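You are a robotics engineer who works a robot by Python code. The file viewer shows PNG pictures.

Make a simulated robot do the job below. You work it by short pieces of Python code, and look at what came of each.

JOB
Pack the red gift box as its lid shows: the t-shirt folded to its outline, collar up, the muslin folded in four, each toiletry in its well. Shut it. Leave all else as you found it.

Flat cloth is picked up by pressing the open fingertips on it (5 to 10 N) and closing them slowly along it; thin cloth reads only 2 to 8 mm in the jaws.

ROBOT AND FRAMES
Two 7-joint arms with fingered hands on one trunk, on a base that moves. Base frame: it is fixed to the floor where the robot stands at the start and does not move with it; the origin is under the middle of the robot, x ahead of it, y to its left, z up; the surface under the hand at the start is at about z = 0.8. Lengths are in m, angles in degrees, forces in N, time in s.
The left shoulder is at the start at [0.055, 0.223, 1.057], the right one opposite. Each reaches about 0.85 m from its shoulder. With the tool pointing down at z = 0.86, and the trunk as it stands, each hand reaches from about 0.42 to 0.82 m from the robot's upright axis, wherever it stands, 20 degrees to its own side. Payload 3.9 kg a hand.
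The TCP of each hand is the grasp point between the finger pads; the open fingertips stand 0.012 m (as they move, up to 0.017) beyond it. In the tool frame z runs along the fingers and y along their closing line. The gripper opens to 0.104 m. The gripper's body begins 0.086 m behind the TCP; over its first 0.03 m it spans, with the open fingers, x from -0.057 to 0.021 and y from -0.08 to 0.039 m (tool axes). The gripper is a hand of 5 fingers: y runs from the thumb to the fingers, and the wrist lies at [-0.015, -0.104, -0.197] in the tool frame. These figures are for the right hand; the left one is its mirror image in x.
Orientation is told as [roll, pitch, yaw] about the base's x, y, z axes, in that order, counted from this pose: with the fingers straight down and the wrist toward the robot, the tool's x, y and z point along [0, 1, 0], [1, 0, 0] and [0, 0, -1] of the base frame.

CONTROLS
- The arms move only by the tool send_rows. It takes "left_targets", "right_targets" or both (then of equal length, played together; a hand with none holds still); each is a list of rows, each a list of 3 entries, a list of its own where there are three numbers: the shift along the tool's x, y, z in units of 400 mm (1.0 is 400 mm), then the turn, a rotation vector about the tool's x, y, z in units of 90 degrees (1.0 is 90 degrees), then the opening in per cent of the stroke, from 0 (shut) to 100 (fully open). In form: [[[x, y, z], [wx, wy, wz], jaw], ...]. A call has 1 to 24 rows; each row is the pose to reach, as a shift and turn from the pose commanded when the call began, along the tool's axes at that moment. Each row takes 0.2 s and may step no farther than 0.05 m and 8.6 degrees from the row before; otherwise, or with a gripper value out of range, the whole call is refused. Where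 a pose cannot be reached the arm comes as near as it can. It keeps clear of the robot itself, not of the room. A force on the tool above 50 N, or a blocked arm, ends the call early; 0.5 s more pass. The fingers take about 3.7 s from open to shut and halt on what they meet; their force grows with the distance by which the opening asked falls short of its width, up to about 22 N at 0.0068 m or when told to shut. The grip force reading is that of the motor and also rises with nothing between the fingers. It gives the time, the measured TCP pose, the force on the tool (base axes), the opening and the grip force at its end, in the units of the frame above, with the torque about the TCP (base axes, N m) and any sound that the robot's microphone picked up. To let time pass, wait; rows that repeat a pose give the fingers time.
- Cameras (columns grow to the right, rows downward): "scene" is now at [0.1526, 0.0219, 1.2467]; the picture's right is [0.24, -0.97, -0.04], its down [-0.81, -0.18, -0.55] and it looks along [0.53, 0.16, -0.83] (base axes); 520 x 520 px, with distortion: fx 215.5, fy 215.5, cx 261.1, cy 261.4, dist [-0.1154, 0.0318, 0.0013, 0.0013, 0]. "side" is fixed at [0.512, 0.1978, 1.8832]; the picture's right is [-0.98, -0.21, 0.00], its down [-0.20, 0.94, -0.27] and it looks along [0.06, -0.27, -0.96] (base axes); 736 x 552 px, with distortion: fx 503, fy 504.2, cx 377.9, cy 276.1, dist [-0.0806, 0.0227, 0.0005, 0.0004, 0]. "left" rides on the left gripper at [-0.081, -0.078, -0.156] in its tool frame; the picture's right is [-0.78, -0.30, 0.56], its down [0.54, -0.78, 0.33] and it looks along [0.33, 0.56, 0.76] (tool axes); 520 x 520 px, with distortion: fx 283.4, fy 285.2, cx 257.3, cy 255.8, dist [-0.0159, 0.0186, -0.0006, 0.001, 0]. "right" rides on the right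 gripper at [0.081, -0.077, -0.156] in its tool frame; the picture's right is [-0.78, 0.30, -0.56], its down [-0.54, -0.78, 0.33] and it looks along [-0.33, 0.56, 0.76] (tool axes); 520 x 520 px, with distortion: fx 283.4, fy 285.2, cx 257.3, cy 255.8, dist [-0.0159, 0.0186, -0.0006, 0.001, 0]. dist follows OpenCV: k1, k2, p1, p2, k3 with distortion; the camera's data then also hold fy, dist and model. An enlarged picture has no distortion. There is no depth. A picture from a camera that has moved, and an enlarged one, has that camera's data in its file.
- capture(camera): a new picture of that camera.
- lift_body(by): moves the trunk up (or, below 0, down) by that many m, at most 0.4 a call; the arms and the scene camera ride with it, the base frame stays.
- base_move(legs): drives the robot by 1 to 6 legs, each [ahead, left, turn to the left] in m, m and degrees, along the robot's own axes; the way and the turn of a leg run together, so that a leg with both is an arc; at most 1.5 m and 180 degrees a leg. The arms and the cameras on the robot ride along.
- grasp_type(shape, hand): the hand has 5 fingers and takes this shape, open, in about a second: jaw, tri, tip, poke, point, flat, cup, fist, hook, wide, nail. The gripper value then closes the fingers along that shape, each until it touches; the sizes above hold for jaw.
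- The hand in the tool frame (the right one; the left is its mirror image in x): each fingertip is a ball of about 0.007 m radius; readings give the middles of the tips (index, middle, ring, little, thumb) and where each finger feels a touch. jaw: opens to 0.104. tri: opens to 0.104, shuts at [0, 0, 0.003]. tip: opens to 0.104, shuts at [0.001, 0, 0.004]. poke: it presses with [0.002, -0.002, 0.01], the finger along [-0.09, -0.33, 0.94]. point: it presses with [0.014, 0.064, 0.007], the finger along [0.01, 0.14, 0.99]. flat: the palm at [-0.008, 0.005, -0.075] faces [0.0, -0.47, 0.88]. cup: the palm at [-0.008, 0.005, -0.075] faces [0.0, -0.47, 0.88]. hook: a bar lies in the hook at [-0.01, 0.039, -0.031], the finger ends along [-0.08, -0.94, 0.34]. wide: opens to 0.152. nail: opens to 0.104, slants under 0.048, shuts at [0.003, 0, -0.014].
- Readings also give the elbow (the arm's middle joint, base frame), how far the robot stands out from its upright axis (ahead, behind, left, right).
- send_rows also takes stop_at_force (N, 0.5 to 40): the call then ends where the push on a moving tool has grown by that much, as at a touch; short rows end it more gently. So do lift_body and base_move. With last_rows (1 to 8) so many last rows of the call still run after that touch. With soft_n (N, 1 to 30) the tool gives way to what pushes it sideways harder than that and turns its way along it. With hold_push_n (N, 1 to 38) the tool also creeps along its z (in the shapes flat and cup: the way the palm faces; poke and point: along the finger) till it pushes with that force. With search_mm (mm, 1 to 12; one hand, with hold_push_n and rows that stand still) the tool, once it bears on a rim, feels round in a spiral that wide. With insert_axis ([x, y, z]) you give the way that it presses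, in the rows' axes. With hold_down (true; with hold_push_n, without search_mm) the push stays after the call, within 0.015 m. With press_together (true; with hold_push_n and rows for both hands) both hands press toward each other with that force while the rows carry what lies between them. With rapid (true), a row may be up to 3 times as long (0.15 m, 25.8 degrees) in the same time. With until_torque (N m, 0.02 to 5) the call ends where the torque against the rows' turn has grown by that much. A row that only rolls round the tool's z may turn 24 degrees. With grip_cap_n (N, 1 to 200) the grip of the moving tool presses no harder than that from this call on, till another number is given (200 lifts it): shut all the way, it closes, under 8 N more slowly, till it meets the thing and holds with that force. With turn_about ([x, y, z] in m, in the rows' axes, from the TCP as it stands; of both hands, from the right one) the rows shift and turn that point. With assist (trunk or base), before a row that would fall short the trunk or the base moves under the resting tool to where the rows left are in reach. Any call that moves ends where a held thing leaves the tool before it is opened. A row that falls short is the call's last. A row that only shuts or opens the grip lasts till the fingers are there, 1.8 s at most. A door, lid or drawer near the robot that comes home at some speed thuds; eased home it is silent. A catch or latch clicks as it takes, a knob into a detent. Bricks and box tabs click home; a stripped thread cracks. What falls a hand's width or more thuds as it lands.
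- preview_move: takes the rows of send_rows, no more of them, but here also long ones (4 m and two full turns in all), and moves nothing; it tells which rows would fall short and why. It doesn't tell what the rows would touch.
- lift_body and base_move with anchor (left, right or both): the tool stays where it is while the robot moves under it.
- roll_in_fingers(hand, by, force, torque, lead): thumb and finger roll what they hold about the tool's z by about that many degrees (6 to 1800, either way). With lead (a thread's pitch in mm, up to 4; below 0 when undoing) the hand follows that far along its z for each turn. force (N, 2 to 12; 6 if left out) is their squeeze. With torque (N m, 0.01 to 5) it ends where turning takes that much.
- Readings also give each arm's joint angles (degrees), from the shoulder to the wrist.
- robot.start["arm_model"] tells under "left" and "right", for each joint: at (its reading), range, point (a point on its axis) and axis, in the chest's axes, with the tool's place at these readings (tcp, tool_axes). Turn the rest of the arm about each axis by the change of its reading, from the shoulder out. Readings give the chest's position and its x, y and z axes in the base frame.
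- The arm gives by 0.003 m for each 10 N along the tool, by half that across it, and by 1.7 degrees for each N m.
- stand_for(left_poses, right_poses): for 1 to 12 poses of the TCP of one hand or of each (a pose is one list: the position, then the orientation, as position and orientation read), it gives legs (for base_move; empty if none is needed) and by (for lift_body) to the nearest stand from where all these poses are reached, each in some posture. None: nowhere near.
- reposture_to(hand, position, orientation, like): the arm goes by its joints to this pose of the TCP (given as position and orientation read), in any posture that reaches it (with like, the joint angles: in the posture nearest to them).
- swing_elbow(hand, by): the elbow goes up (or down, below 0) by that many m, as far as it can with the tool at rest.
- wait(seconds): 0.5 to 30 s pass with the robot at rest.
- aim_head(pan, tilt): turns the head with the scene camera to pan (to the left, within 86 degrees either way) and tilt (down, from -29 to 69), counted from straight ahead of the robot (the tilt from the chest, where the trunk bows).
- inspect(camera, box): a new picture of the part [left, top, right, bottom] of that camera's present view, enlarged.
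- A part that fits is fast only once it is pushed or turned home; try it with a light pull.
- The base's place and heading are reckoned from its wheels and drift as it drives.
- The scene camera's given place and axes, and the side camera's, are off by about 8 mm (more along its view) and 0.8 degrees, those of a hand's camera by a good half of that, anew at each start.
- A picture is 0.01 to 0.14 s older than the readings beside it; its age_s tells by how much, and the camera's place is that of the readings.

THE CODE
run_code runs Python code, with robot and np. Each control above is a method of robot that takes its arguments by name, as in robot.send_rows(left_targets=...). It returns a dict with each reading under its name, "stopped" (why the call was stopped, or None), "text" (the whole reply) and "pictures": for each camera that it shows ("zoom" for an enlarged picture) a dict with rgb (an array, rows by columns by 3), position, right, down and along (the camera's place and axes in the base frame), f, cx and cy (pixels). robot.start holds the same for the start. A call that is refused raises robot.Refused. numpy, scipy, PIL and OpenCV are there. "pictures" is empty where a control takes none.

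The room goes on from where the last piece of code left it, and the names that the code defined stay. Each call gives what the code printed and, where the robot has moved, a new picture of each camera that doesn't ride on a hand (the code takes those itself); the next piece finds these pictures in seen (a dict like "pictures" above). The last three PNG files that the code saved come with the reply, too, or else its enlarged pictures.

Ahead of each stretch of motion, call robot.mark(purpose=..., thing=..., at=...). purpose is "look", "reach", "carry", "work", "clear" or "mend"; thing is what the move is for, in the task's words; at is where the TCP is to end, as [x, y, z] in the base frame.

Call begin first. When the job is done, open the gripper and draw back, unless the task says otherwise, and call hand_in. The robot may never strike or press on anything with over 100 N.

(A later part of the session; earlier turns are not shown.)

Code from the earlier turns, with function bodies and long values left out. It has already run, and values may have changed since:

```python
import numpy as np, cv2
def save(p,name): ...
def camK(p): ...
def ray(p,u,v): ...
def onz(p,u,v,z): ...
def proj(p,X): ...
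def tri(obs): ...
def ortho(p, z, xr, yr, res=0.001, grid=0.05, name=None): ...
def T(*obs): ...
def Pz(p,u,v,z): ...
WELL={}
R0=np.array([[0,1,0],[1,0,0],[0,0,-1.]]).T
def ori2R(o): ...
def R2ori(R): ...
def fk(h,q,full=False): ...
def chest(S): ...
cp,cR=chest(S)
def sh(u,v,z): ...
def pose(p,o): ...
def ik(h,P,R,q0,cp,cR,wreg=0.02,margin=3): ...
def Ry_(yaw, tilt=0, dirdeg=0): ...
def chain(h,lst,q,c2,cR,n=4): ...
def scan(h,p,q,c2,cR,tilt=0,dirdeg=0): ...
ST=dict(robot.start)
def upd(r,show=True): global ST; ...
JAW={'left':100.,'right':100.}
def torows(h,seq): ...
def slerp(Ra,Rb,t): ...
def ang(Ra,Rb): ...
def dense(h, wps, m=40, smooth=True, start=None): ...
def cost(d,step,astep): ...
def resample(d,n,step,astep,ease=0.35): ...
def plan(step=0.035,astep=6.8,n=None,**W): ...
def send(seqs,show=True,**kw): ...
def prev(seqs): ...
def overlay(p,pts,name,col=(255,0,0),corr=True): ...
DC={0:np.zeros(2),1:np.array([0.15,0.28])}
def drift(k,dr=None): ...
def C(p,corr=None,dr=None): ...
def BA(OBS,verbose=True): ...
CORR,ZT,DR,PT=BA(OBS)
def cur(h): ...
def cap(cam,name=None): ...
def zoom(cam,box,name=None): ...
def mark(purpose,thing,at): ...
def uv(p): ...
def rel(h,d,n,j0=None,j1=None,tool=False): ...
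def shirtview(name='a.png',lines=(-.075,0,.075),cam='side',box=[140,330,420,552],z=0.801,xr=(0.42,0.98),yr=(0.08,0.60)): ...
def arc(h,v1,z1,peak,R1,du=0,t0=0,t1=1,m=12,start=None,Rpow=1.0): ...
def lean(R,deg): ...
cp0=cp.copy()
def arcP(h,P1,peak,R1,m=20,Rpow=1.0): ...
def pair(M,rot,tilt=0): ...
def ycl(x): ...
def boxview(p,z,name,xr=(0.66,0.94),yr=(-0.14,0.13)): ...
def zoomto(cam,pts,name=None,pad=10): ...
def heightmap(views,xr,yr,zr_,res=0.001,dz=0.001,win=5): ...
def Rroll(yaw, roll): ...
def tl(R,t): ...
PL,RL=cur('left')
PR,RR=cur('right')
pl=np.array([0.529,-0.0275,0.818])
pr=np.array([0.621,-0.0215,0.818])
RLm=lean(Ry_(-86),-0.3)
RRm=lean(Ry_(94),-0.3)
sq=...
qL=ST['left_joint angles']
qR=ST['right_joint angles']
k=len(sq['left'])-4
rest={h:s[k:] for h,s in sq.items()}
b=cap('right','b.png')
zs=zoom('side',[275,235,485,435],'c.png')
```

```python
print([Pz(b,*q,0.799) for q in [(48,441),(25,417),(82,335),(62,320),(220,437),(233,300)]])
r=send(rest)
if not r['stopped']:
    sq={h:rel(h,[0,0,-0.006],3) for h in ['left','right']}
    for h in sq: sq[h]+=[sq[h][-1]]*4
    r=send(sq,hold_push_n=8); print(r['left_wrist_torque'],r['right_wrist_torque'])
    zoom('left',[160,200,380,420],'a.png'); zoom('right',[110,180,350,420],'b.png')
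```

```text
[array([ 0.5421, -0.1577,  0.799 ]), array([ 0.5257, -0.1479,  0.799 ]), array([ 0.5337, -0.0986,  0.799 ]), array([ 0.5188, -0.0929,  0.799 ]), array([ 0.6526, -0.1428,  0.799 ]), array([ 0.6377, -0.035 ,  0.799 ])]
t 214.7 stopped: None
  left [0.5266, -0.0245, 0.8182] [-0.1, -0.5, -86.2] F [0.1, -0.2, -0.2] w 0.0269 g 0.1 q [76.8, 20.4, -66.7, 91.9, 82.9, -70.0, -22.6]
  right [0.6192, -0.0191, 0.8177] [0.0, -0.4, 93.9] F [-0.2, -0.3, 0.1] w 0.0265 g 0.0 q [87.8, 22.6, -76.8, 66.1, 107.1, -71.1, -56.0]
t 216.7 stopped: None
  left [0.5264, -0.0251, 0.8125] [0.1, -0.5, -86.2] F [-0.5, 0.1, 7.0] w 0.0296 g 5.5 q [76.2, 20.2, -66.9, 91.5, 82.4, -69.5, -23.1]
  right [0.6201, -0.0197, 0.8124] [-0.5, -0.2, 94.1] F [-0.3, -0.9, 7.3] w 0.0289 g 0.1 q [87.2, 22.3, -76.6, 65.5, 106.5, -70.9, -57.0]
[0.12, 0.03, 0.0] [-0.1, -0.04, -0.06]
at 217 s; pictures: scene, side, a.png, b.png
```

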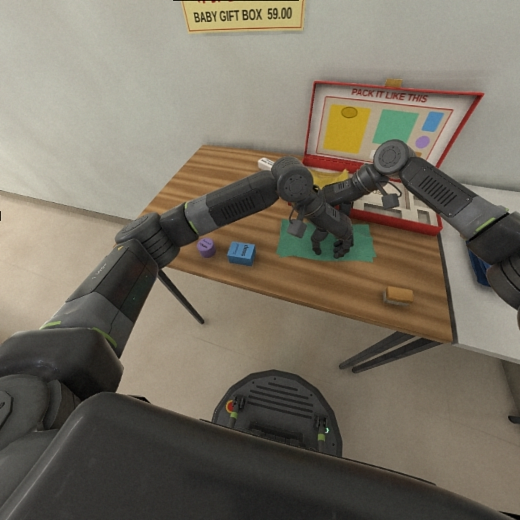

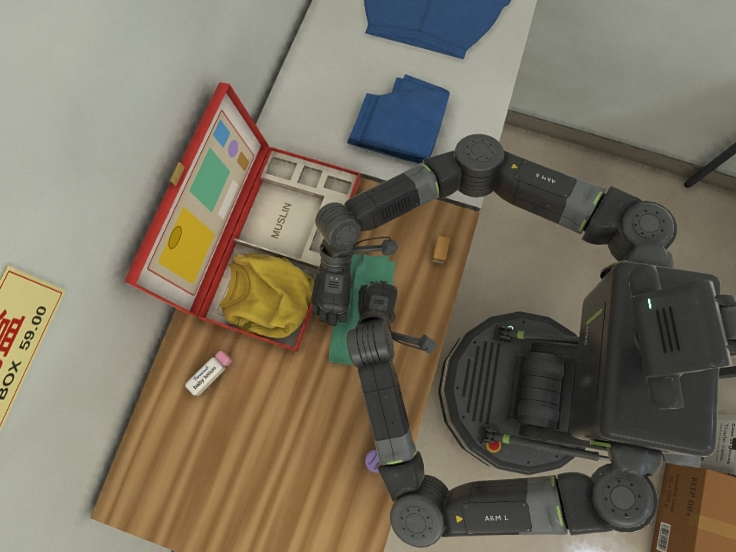

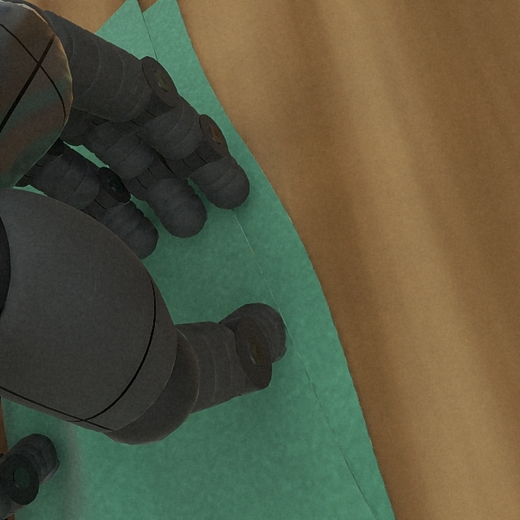

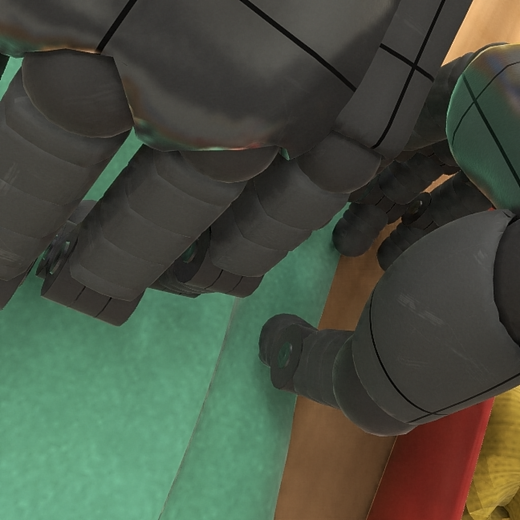

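```python
mark('work','muslin',cur('right')[0])
sq={}
for h in ['left','right']:
    P,R=cur(h)
    sq[h]=[(P,lean(R,0.4),28)]*2+[(P,lean(R,0.4-3.0*max(0,(k-3)/7)),28*(1-k/10)) for k in range(1,11)]; sq[h]+=[sq[h][-1]]*3
r=send(sq,hold_push_n=8); print(r['left_wrist_torque'],r['right_wrist_torque'])
zoom('left',[160,200,380,420],'a.png'); zoom('right',[110,180,350,420],'b.png'); zoom('scene',[265,200,385,285],'c.png')
```

```text
t 220.0 stopped: None
  left [0.5266, -0.0254, 0.8109] [0.4, -3.0, -86.1] F [0.3, 0.4, 8.8] w 0.0097 g 22.1 q [74.6, 21.3, -65.9, 92.3, 82.6, -67.4, -24.4]
  right [0.6197, -0.0187, 0.8107] [-0.4, -3.1, 93.8] F [-0.7, -0.9, 8.9] w 0.0101 g 22.1 q [85.6, 23.1, -74.9, 65.6, 107.7, -69.9, -58.4]
[-0.07, 0.03, -0.01] [0.11, 0.03, -0.02]
at 220 s; pictures: scene, side, a.png, b.png, c.png
```

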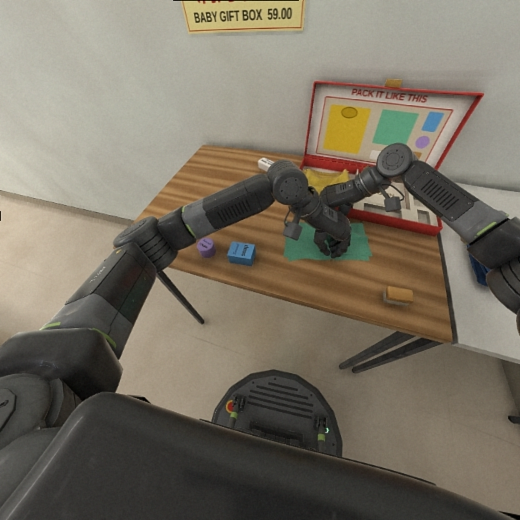

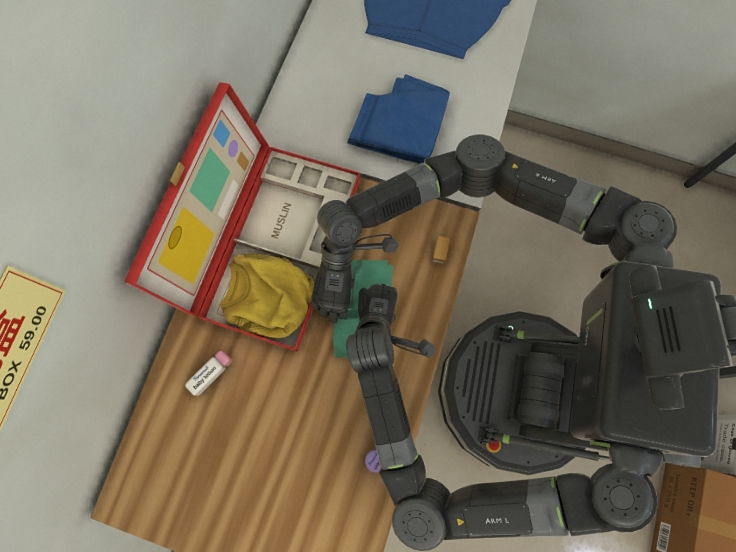

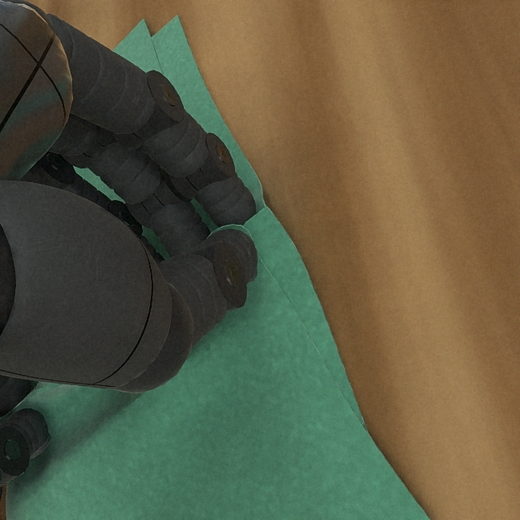

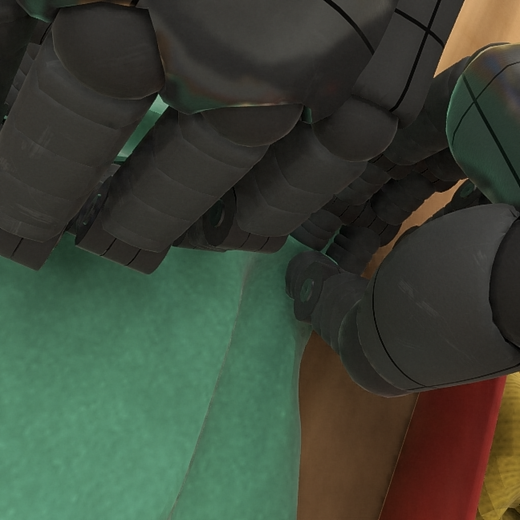

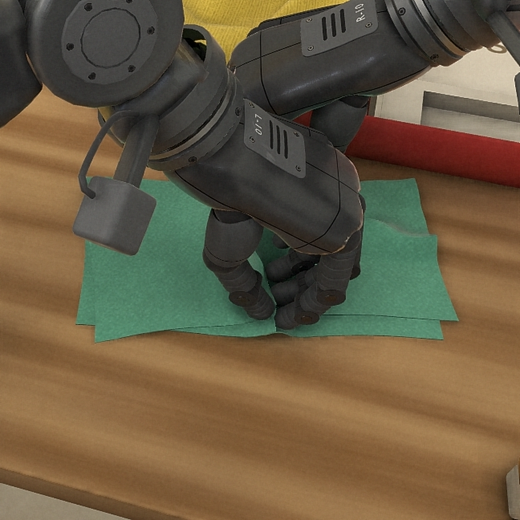

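```python
PL,RL=cur('left'); PR,RR=cur('right')
mark('carry','muslin',[0.86,-0.135,0.835])
sq=plan(step=0.014,left=[(PL+[0,0,.15],Ry_(-86),0)],right=[(PR+[0,0,.15],Ry_(94),0)])
pv=prev(sq)
if 'every row' in pv['text']:
    r=send(sq)
    a=cap('left','a.png'); b=cap('right','b.png'); zc=zoom('scene',[265,150,405,290],'c.png')
```

```text
every row is in reach
left fingertips at the last pose, as now bent (base frame): [[0.523, -0.039, 0.953], [0.54, -0.035, 0.953], [0.555, -0.032, 0.956], [0.572, -0.033, 0.968], [0.526, -0.024, 0.957]]
right fingertips at the last pose, as now bent (base frame): [[0.613, -0.007, 0.953], [0.629, -0.007, 0.953], [0.647, -0.01, 0.956], [0.662, -0.006, 0.968], [0.618, -0.021, 0.957]]
t 222.6 stopped: None
  left [0.5273, -0.0251, 0.9569] [-0.5, 0.2, -85.8] F [0.3, 0.1, -0.6] w 0.0082 g 21.7 q [90.4, 16.8, -59.2, 89.0, 91.3, -82.6, -16.2]
  right [0.6198, -0.0192, 0.9563] [0.5, 0.4, 94.2] F [-0.3, -0.3, 0.0] w 0.002 g 21.9 q [100.4, 20.0, -71.7, 62.3, 110.8, -83.9, -49.7]
at 223 s; pictures: scene, side, a.png, b.png, c.png
```

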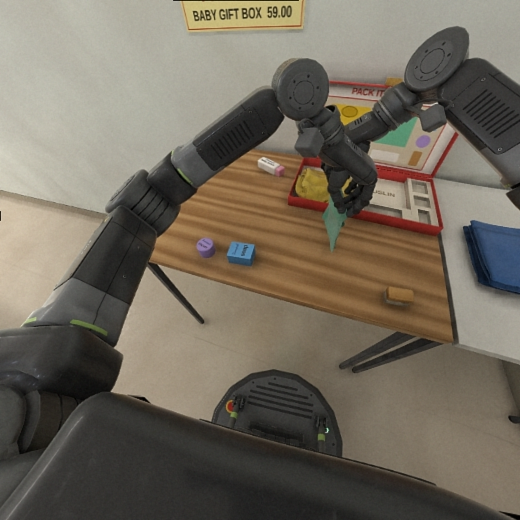

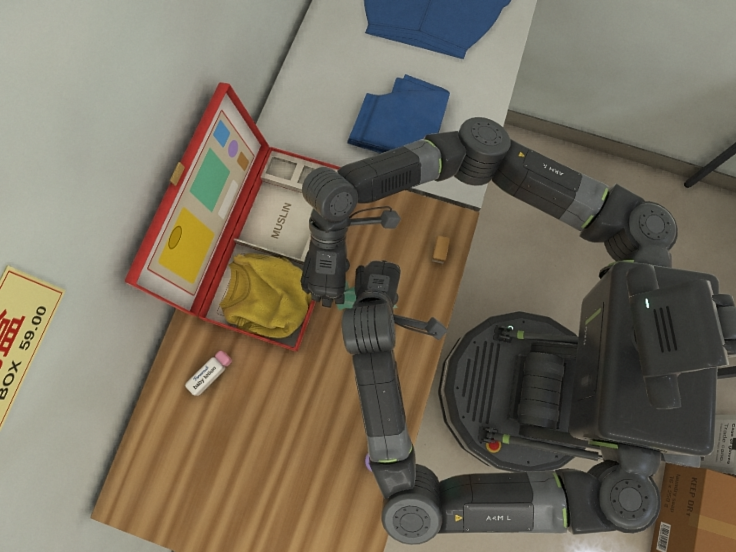

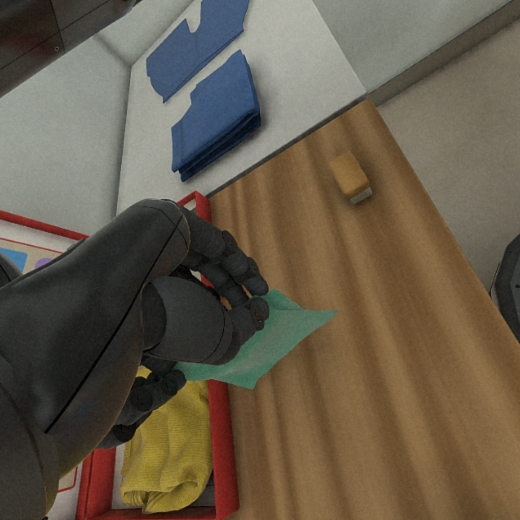

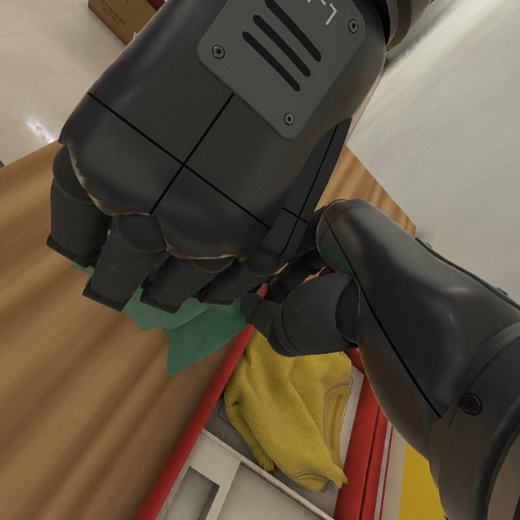

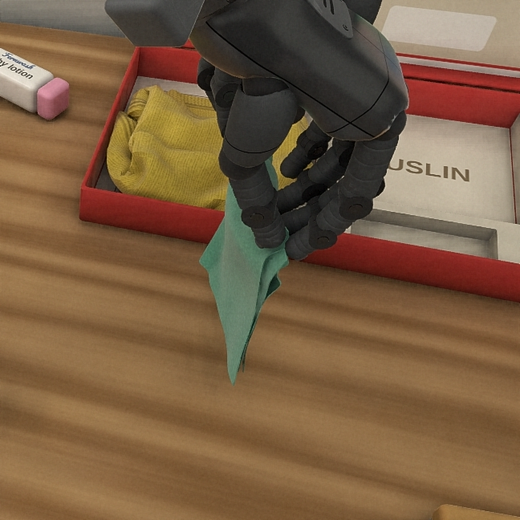

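```python
PL,RL=cur('left'); PR,RR=cur('right'); Mm=(PL+PR)/2; dd=(PR-PL)/2; print(Mm,dd,np.degrees(np.arctan2(dd[1],dd[0])))
hs=np.linalg.norm(dd[:2]); e1=np.array([np.cos(np.radians(-5.3)),np.sin(np.radians(-5.3)),0])
def mpair(M,tilt=0,rl=-26,rr=-18):
    M=np.array(M,float)
    return (M-e1*hs,Ry_(0,tilt,85)@R0.T@Ry_(0,rl,-5)@R0.T@Ry_(-95),0),(M+e1*hs,Ry_(0,tilt,85)@R0.T@Ry_(0,rr,-5)@R0.T@Ry_(85),0)
w=mpair([0.60,-0.06,0.99])
sq=plan(step=0.015,astep=4,left=[w[0]],right=[w[1]])
pv=prev(sq)
if 'every row' in pv['text']:
    r=send(sq)
    if not r['stopped']:
        r=upd(robot.base_move(legs=[[0.133,-0.072,0]])); print(r['robot x, y, heading'],r['chest position'])
        STAND=5; DC[5]=np.array(r['robot x, y, heading'][:2]); DR[5]=np.array([0.002,-0.003,0])
zs=zoom('side',[215,135,375,295],'a.png'); zc=zoom('scene',[230,130,450,330],'b.png')
```

```text
[ 0.5756 -0.0251  0.9566] [ 0.0463  0.003  -0.0003] 3.6495976644136854
every row is in reach
left fingertips at the last pose, as now bent (base frame): [[0.547, -0.066, 0.983], [0.562, -0.065, 0.992], [0.576, -0.062, 1.002], [0.584, -0.065, 1.019], [0.551, -0.051, 0.989]]
right fingertips at the last pose, as now bent (base frame): [[0.639, -0.048, 0.982], [0.656, -0.057, 0.99], [0.671, -0.06, 0.998], [0.681, -0.059, 1.014], [0.641, -0.061, 0.989]]
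t 226.8 stopped: None
  left [0.5522, -0.0527, 0.9893] [26.4, 0.0, -95.0] F [0.6, -0.1, -0.2] w 0.007 g 21.9 q [93.8, 16.5, -61.5, 97.4, 77.5, -74.1, -26.2]
  right [0.644, -0.0607, 0.9898] [-18.3, -0.2, 85.1] F [-0.5, 0.0, 0.1] w 0.002 g 21.7 q [102.8, 32.3, -72.3, 80.7, 99.2, -70.0, -42.3]
t 228.9 stopped: None
  left [0.6837, -0.1237, 0.9896] [26.1, 0.0, -95.2] F [0.8, 0.0, -0.1] w 0.007 g 22.3 q [93.8, 16.4, -61.5, 97.3, 77.7, -74.2, -26.2]
  right [0.7754, -0.1315, 0.9894] [-18.3, -0.2, 85.0] F [-0.3, 0.1, 0.1] w 0.002 g 22.5 q [102.7, 32.3, -72.3, 80.9, 99.1, -69.9, -42.2]
[0.1727, -0.0517, 0.2] [0.1909, -0.052, 1.0623]
at 229 s; pictures: scene, side, a.png, b.png
```

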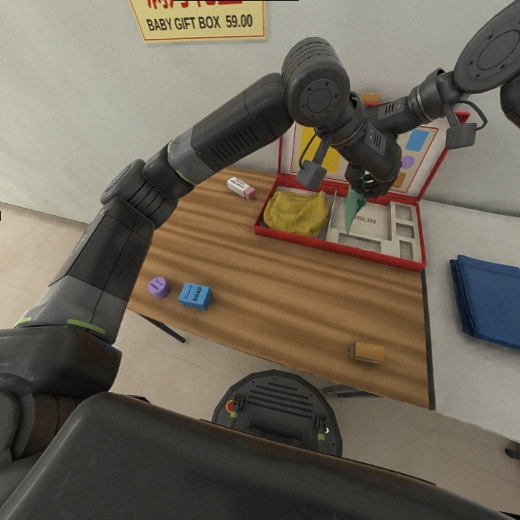

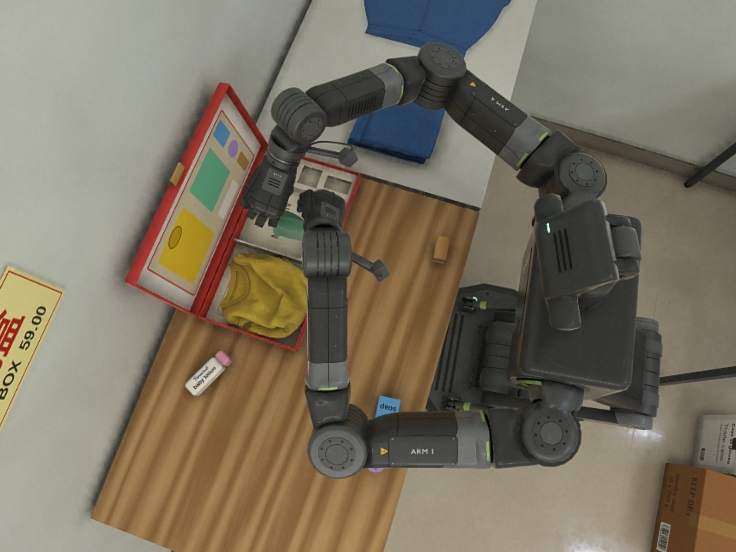

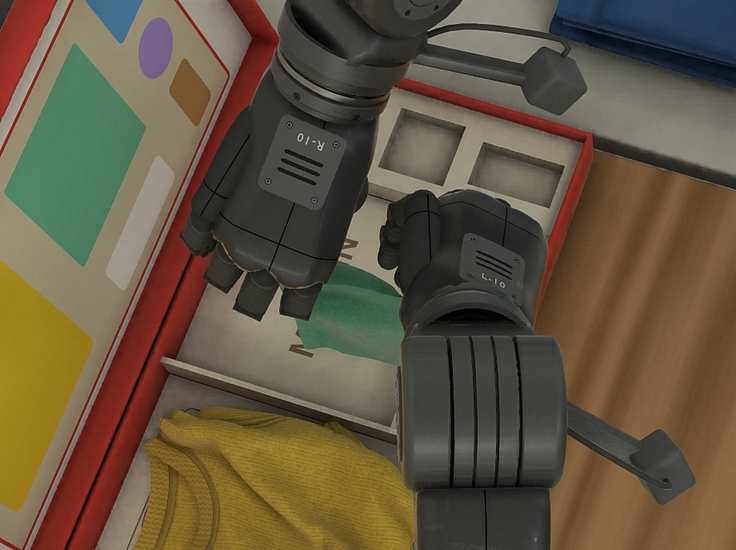

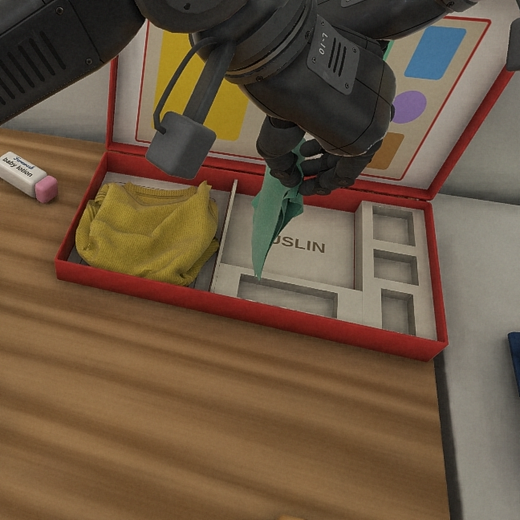

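```python
print(cur('left'), cur('right'), JAW)
```

```text
(array([ 0.6857, -0.1267,  0.9896]), array([[ 0.8943, -0.0906,  0.4381],
       [-0.0814, -0.9959, -0.0399],
       [ 0.4399,  0.    , -0.898 ]])) (array([ 0.7774, -0.1345,  0.9894]), array([[-0.9457,  0.0872,  0.3131],
       [ 0.0838,  0.9962, -0.0241],
       [-0.314 ,  0.0035, -0.9494]])) {'left': 0.0, 'right': 0.0}
at 229 s; pictures: none, as the robot has not moved
```

```python
ps=cap('side','a_side.png'); pc=cap('scene','a_scene.png')
z1=zoom('side',[200,120,400,380],'a_zoom.png')
print(hs,e1)
```

```text
0.0463439855860499 [ 0.9957 -0.0924  0.    ]
at 230 s; pictures: a_side.png, a_scene.png, a_zoom.png
```

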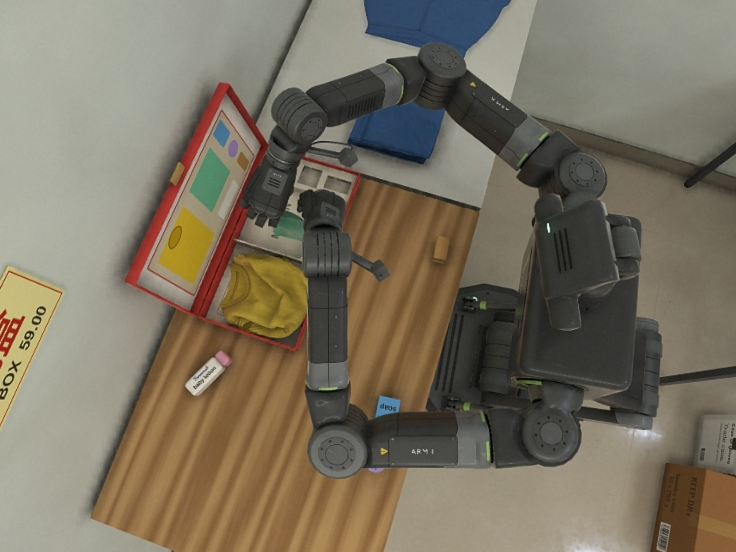

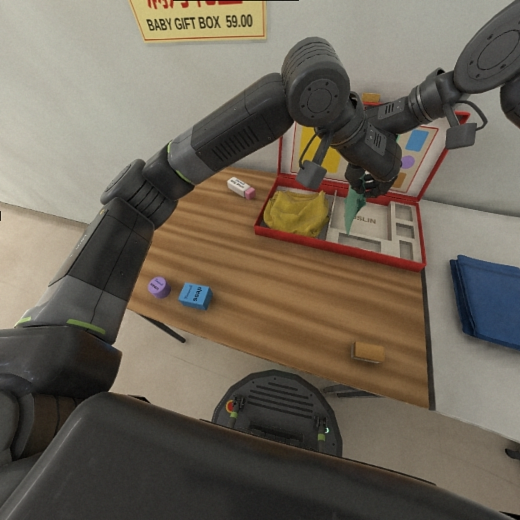

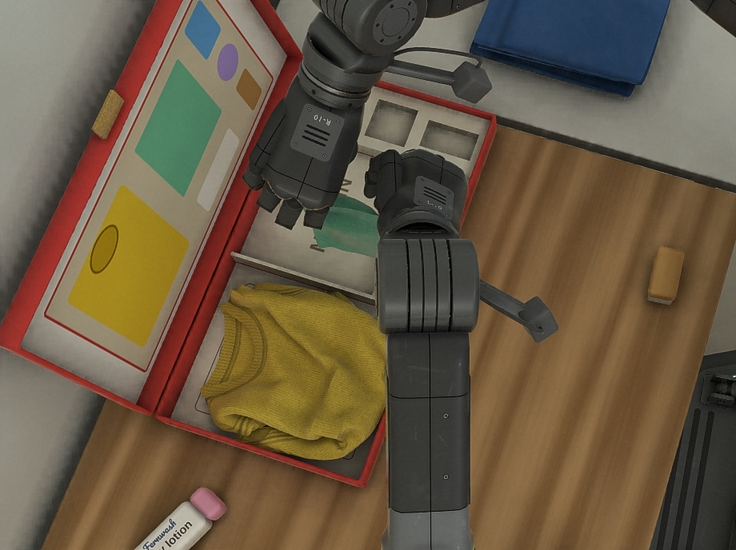

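```python
z2=zoom('scene',[320,160,440,280],'b_zoom.png')
pl=cap('left','b_left.png'); pr=cap('right','b_right.png')
```

```text
at 230 s; pictures: b_zoom.png, b_left.png, b_right.png
```

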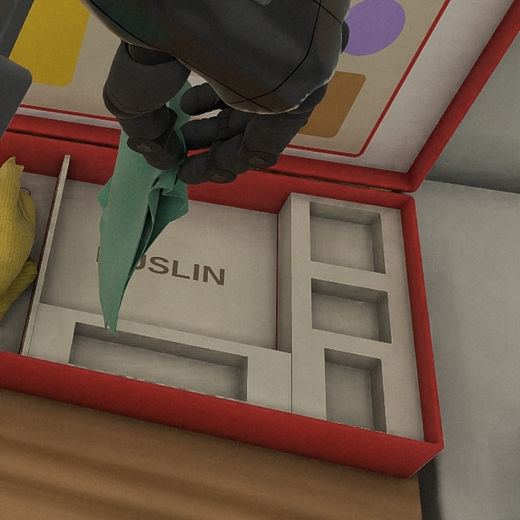

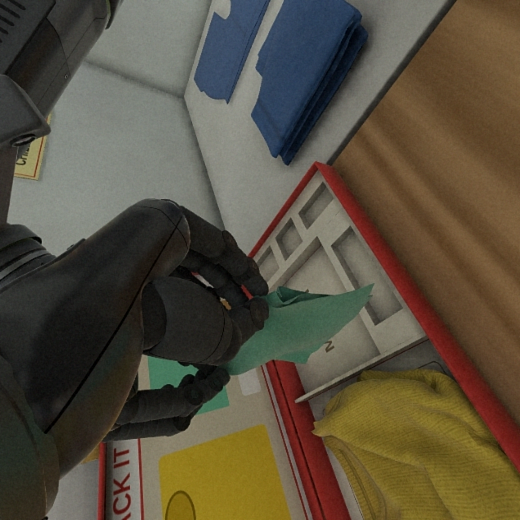

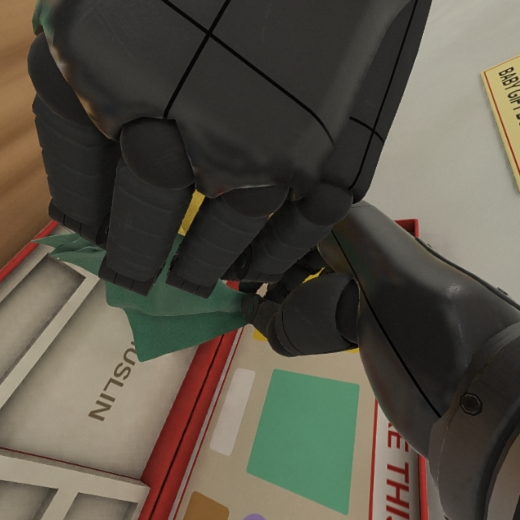

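```python
I1=ortho(C(z2),0.822,(0.62,0.93),(-0.37,-0.06),res=0.0004,grid=0.02,name='o1.png')
z3=zoom('side',[250,135,375,260])
I2=ortho(C(z3),0.822,(0.62,0.93),(-0.37,-0.06),res=0.0004,grid=0.02,name='o2.png')
I3=ortho(C(pl),0.822,(0.62,0.93),(-0.37,-0.06),res=0.0004,grid=0.02,name='o3.png')
print(WELL, DR, DC)
```

```text
{'soap': array([ 0.8392, -0.3013,  0.822 ]), 'cream': array([ 0.7671, -0.2945,  0.822 ]), 'brush': array([ 0.6998, -0.2878,  0.822 ]), 'lotion': array([ 0.7008, -0.1714,  0.822 ])} {0: array([0., 0., 0.]), 1: array([ 0.002 ,  0.0034, -0.0012]), 2: array([ 0.002 ,  0.0034, -0.0012]), 3: array([0., 0., 0.]), 4: array([ 0.002, -0.003,  0.   ]), 5: array([ 0.002, -0.003,  0.   ])} {0: array([0., 0.]), 1: array([0.15, 0.28]), 2: array([0.1992, 0.3547]), 3: array([0.1633, 0.0212]), 4: array([0.0436, 0.0167]), 5: array([ 0.1727, -0.0517])}
at 230 s; pictures: o1.png, o2.png, o3.png
```

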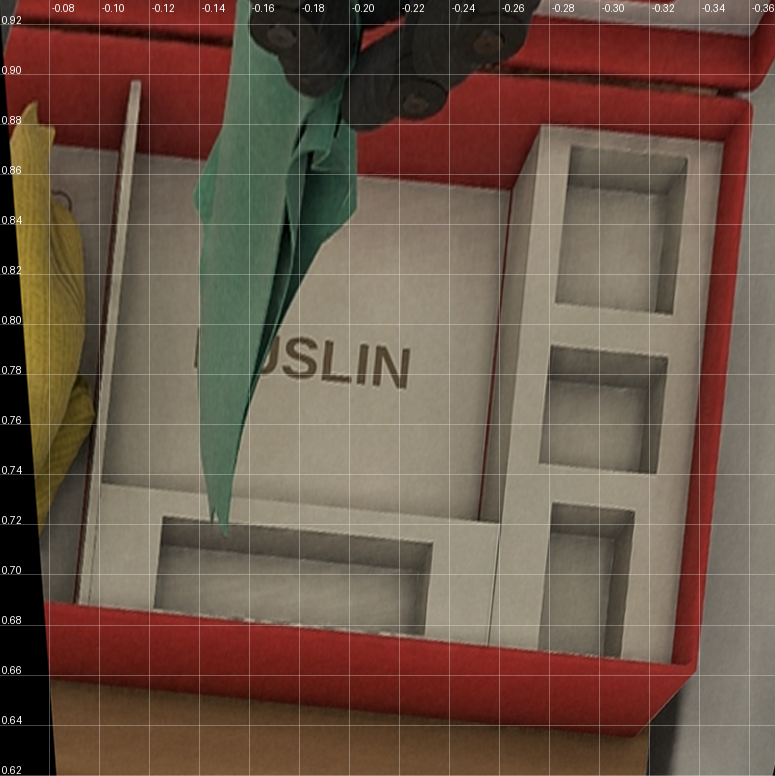

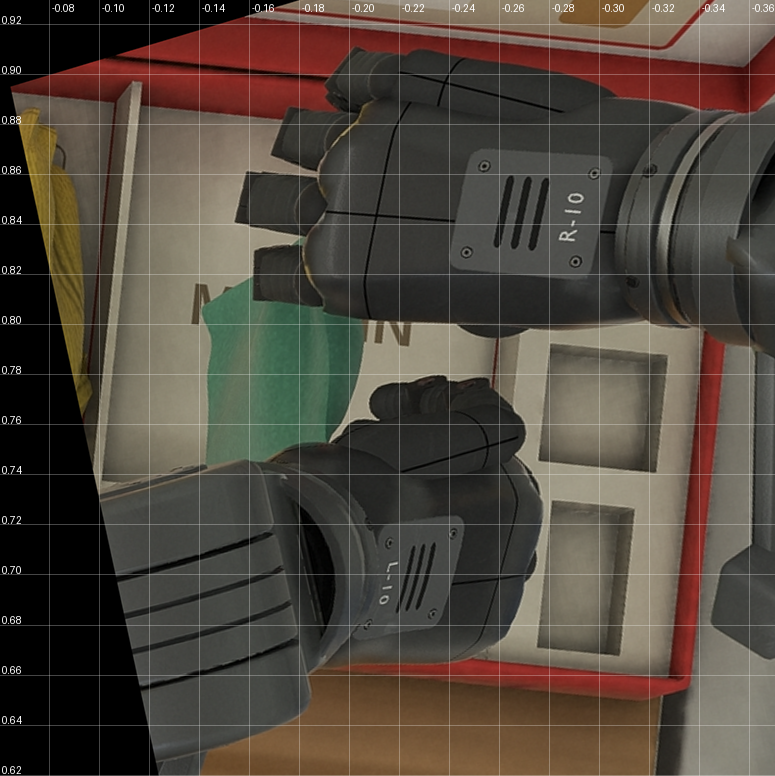

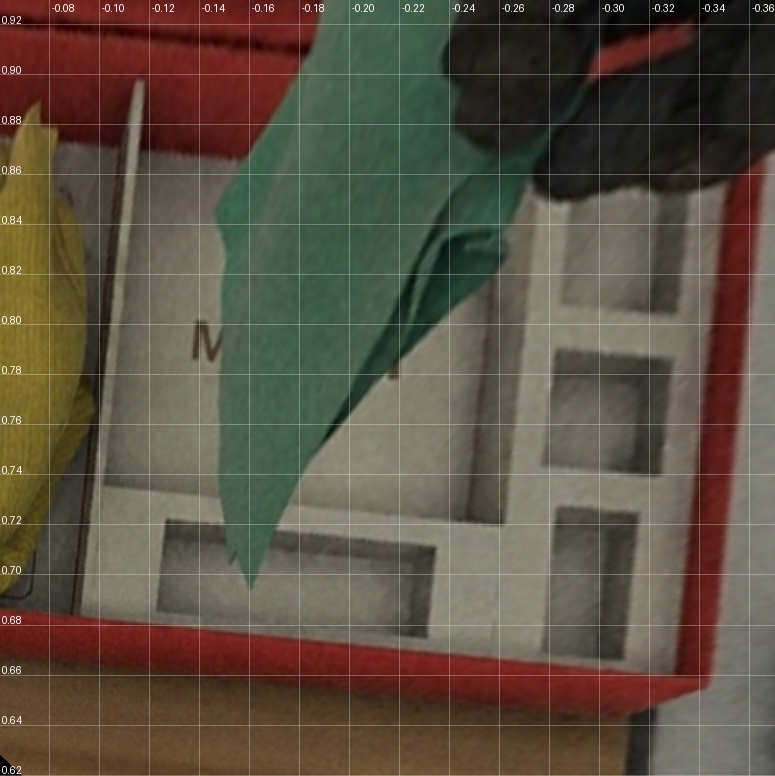

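```python
print(T((z2,113,330),(pl,373,285)))
print(T((z2,100,198),(pl,307,363)))
print(T((z2,187,212),(pr,140,361)))
print(T((z2,113,330),(pr,36,239)))
def mway(pts):
    L=[];Rr=[]
    for M,t in pts:
        a,b=mpair(M,t); L.append(a); Rr.append(b)
    return dict(left=L,right=Rr)
W=mway([((0.775,-0.24,0.985),0),((0.800,-0.295,0.965),0),((0.802,-0.295,0.935),0),((0.808,-0.235,0.912),5),((0.812,-0.19,0.885),12),((0.815,-0.145,0.84),18)])
sq=plan(step=0.025,**W); print(len(sq['left'])); r=prev(sq)
```

```text
(array([ 0.6639, -0.132 ,  0.883 ]), [0.0004, 0.0004])
(array([ 0.796 , -0.1277,  0.8656]), [0.0011, 0.0011])
(array([ 0.7809, -0.1803,  0.8753]), [0.0001, 0.0001])
(array([ 0.6684, -0.1339,  0.8783]), [0.0003, 0.0003])
16
every row is in reach
left fingertips at the last pose, as now bent (base frame): [[0.763, -0.152, 0.838], [0.778, -0.148, 0.844], [0.791, -0.143, 0.853], [0.8, -0.14, 0.871], [0.767, -0.137, 0.839]]
right fingertips at the last pose, as now bent (base frame): [[0.854, -0.137, 0.83], [0.871, -0.142, 0.839], [0.887, -0.143, 0.848], [0.898, -0.137, 0.862], [0.857, -0.146, 0.839]]
at 230 s; pictures: scene, side
```

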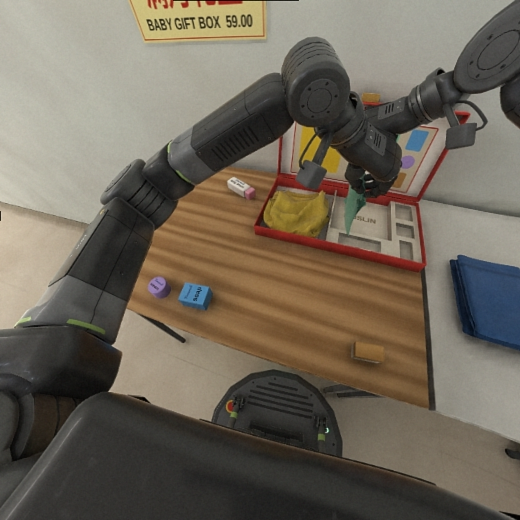

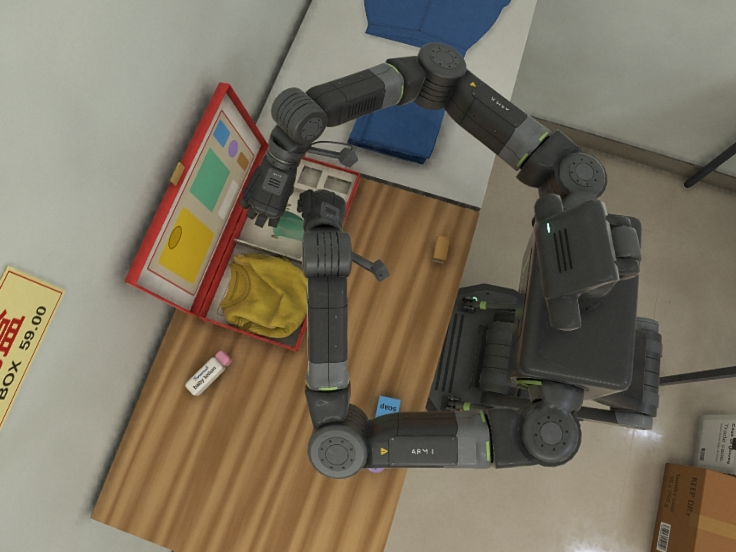

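```python
mark('carry','muslin',(0.812,-0.138,0.83))
W=mway([((0.770,-0.23,0.988),0),((0.795,-0.298,0.975),0),((0.798,-0.302,0.955),0),((0.801,-0.275,0.930),0),((0.805,-0.235,0.910),5),((0.809,-0.19,0.882),12)])
sq=plan(step=0.02,**W); print(len(sq['left']))
r=send(sq)
zs=zoom('side',[215,135,375,295],'c_side.png'); zc=zoom('scene',[320,170,440,290],'c_scene.png'); pl=cap('left','c_left.png')
```

```text
17
t 233.4 stopped: None
  left [0.7618, -0.1828, 0.882] [26.1, -11.9, -95.1] F [0.2, -0.4, 0.0] w 0.007 g 22.5 q [91.7, 13.0, -81.6, 78.1, 88.4, -40.6, -40.3]
  right [0.8541, -0.1908, 0.882] [-18.3, 11.8, 85.1] F [-0.6, -0.1, 0.1] w 0.002 g 22.1 q [96.7, 24.3, -76.6, 57.5, 93.1, -71.4, -61.7]
at 233 s; pictures: scene, side, c_side.png, c_scene.png, c_left.png
```

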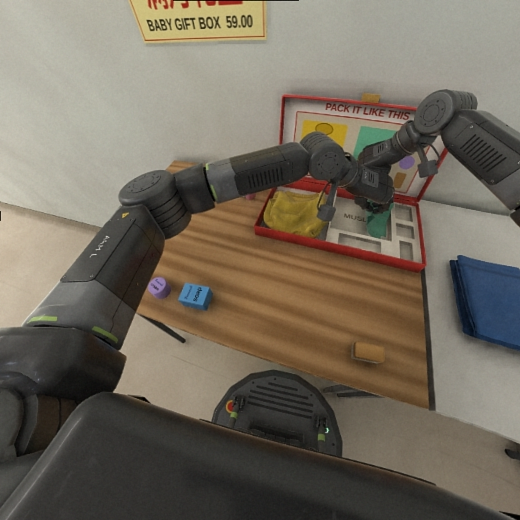

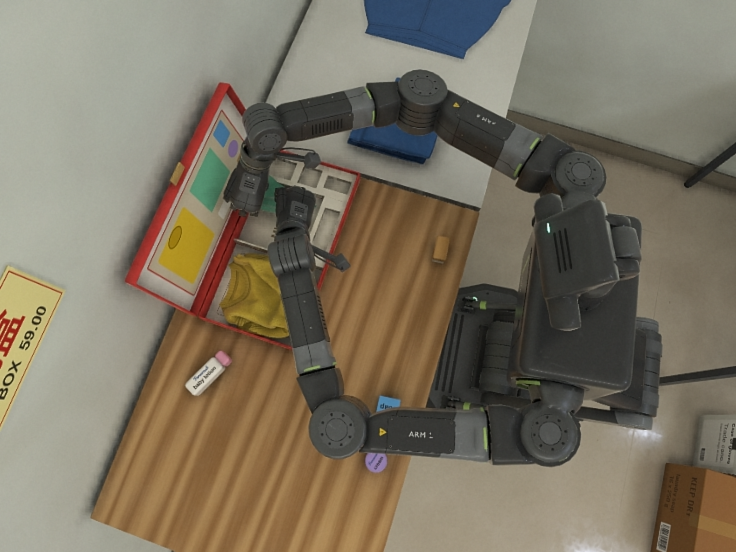

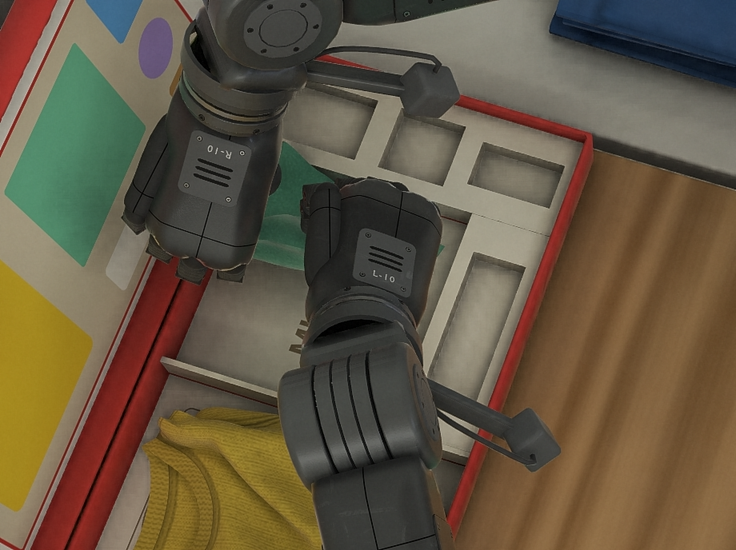

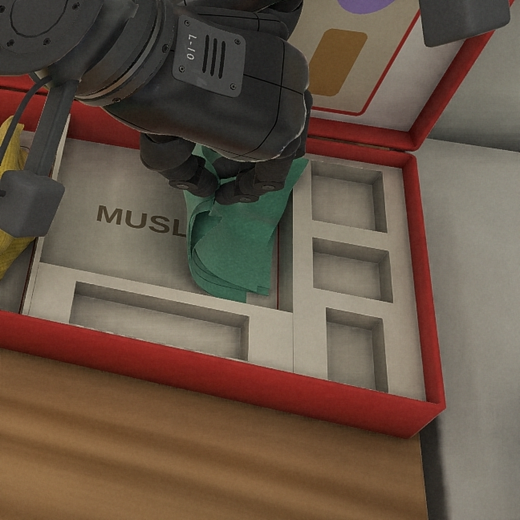

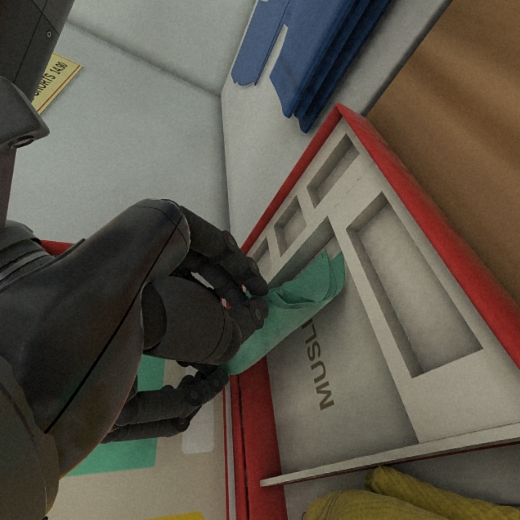

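```python
L=[];Rr=[]
for M,t,rr,dl in [((0.809,-0.165,0.858),14,-19,-0.002),((0.809,-0.148,0.838),15,-21,-0.004),((0.809,-0.142,0.828),15,-21,-0.005)]:
    a,b=mpair(M,t,-26,rr); L.append((a[0]+[0,0,dl],a[1],0)); Rr.append(b)
sq=plan(step=0.012,left=L,right=Rr); print(len(sq['left']))
r=send(sq)
zs=zoom('side',[215,135,375,295],'c_side.png'); zc=zoom('scene',[320,170,440,290],'c_scene.png'); pl=cap('left','c_left.png')
```

```text
7
t 235.5 stopped: None
  left [0.76, -0.1346, 0.8227] [26.0, -15.1, -94.8] F [0.8, 0.0, 0.1] w 0.007 g 22.2 q [82.8, 21.2, -80.2, 82.7, 89.6, -35.4, -48.2]
  right [0.8525, -0.1433, 0.8277] [-20.9, 15.3, 84.8] F [-0.3, -0.2, 0.6] w 0.002 g 22.4 q [93.7, 19.5, -82.0, 59.3, 87.0, -64.4, -55.9]
at 235 s; pictures: scene, side, c_side.png, c_scene.png, c_left.png
```

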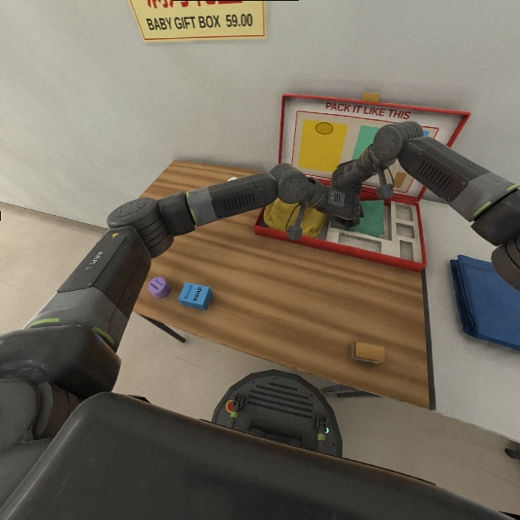

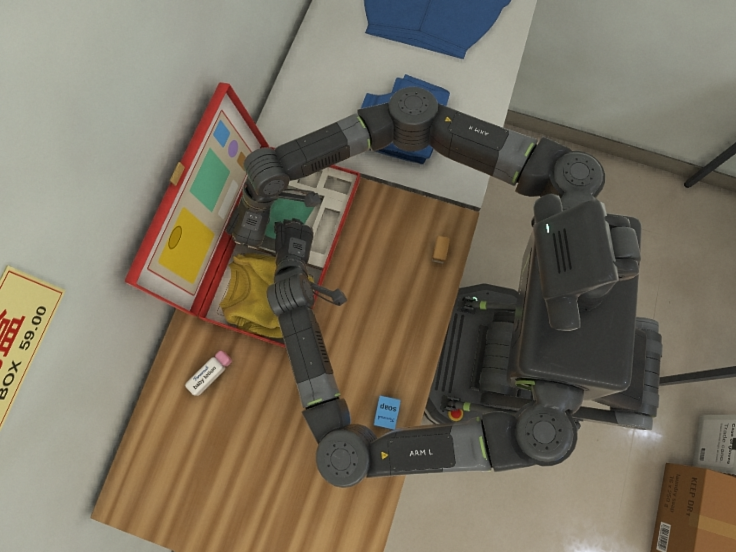

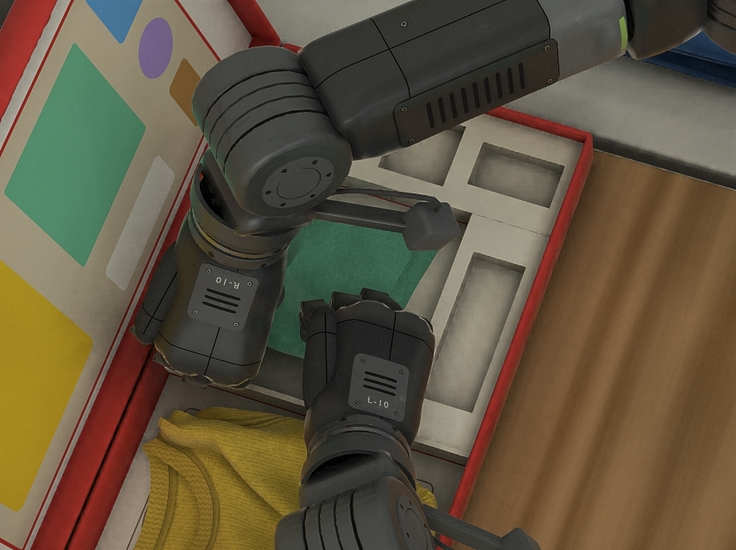

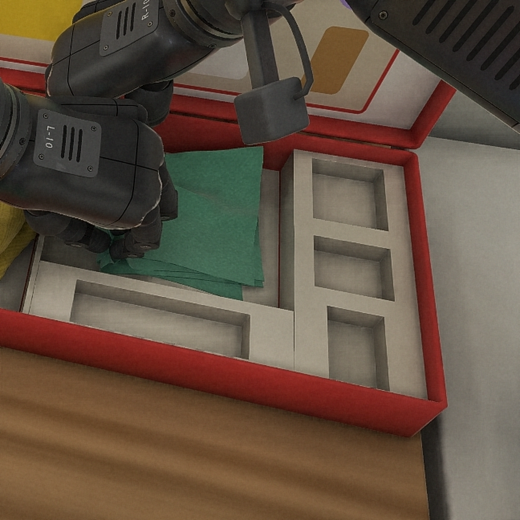

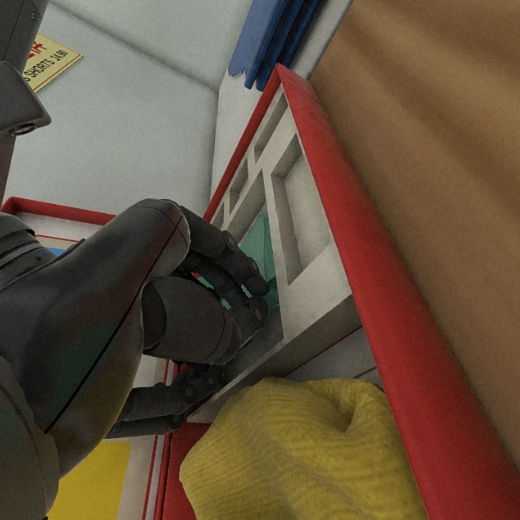

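```python
mark('clear','muslin',(0.76,-0.14,0.93))
Pl,Rl=cur('left'); Pr,Rr_=cur('right')
sq={'left':[(Pl+[0,0.001,0],Rl,9),(Pl+[0,0.002,0.001],Rl,15),(Pl+[0,0.002,0.003],Rl,19),(Pl+[0,0.003,0.008],Rl,20),(Pl+[0,0.006,0.018],Rl,20),(Pl+[0,0.010,0.032],Rl,20)],
    'right':[(Pr+[0,0.001,-0.002],Rr_,6),(Pr+[0,0.002,-0.002],Rr_,11),(Pr+[0,0.002,0.0],Rr_,15),(Pr+[0,0.003,0.006],Rr_,16),(Pr+[-0.002,0.006,0.016],Rr_,16),(Pr+[-0.004,0.010,0.03],Rr_,16)]}
r=send(sq)
zs=zoom('side',[215,135,375,295],'c_side.png'); zc=zoom('scene',[320,170,440,290],'c_scene.png'); pl=cap('left','c_left.png')
```

```text
t 237.7 stopped: None
  left [0.7606, -0.1242, 0.8548] [25.9, -15.1, -94.8] F [0.4, 0.0, 0.0] w 0.0207 g 0.1 q [85.4, 22.9, -78.3, 84.7, 90.8, -38.5, -46.9]
  right [0.8486, -0.1344, 0.8583] [-20.9, 15.3, 84.9] F [-0.1, -0.1, 0.0] w 0.0164 g 0.1 q [96.2, 19.0, -80.8, 60.4, 87.2, -67.4, -54.0]
at 238 s; pictures: scene, side, c_side.png, c_scene.png, c_left.png
```

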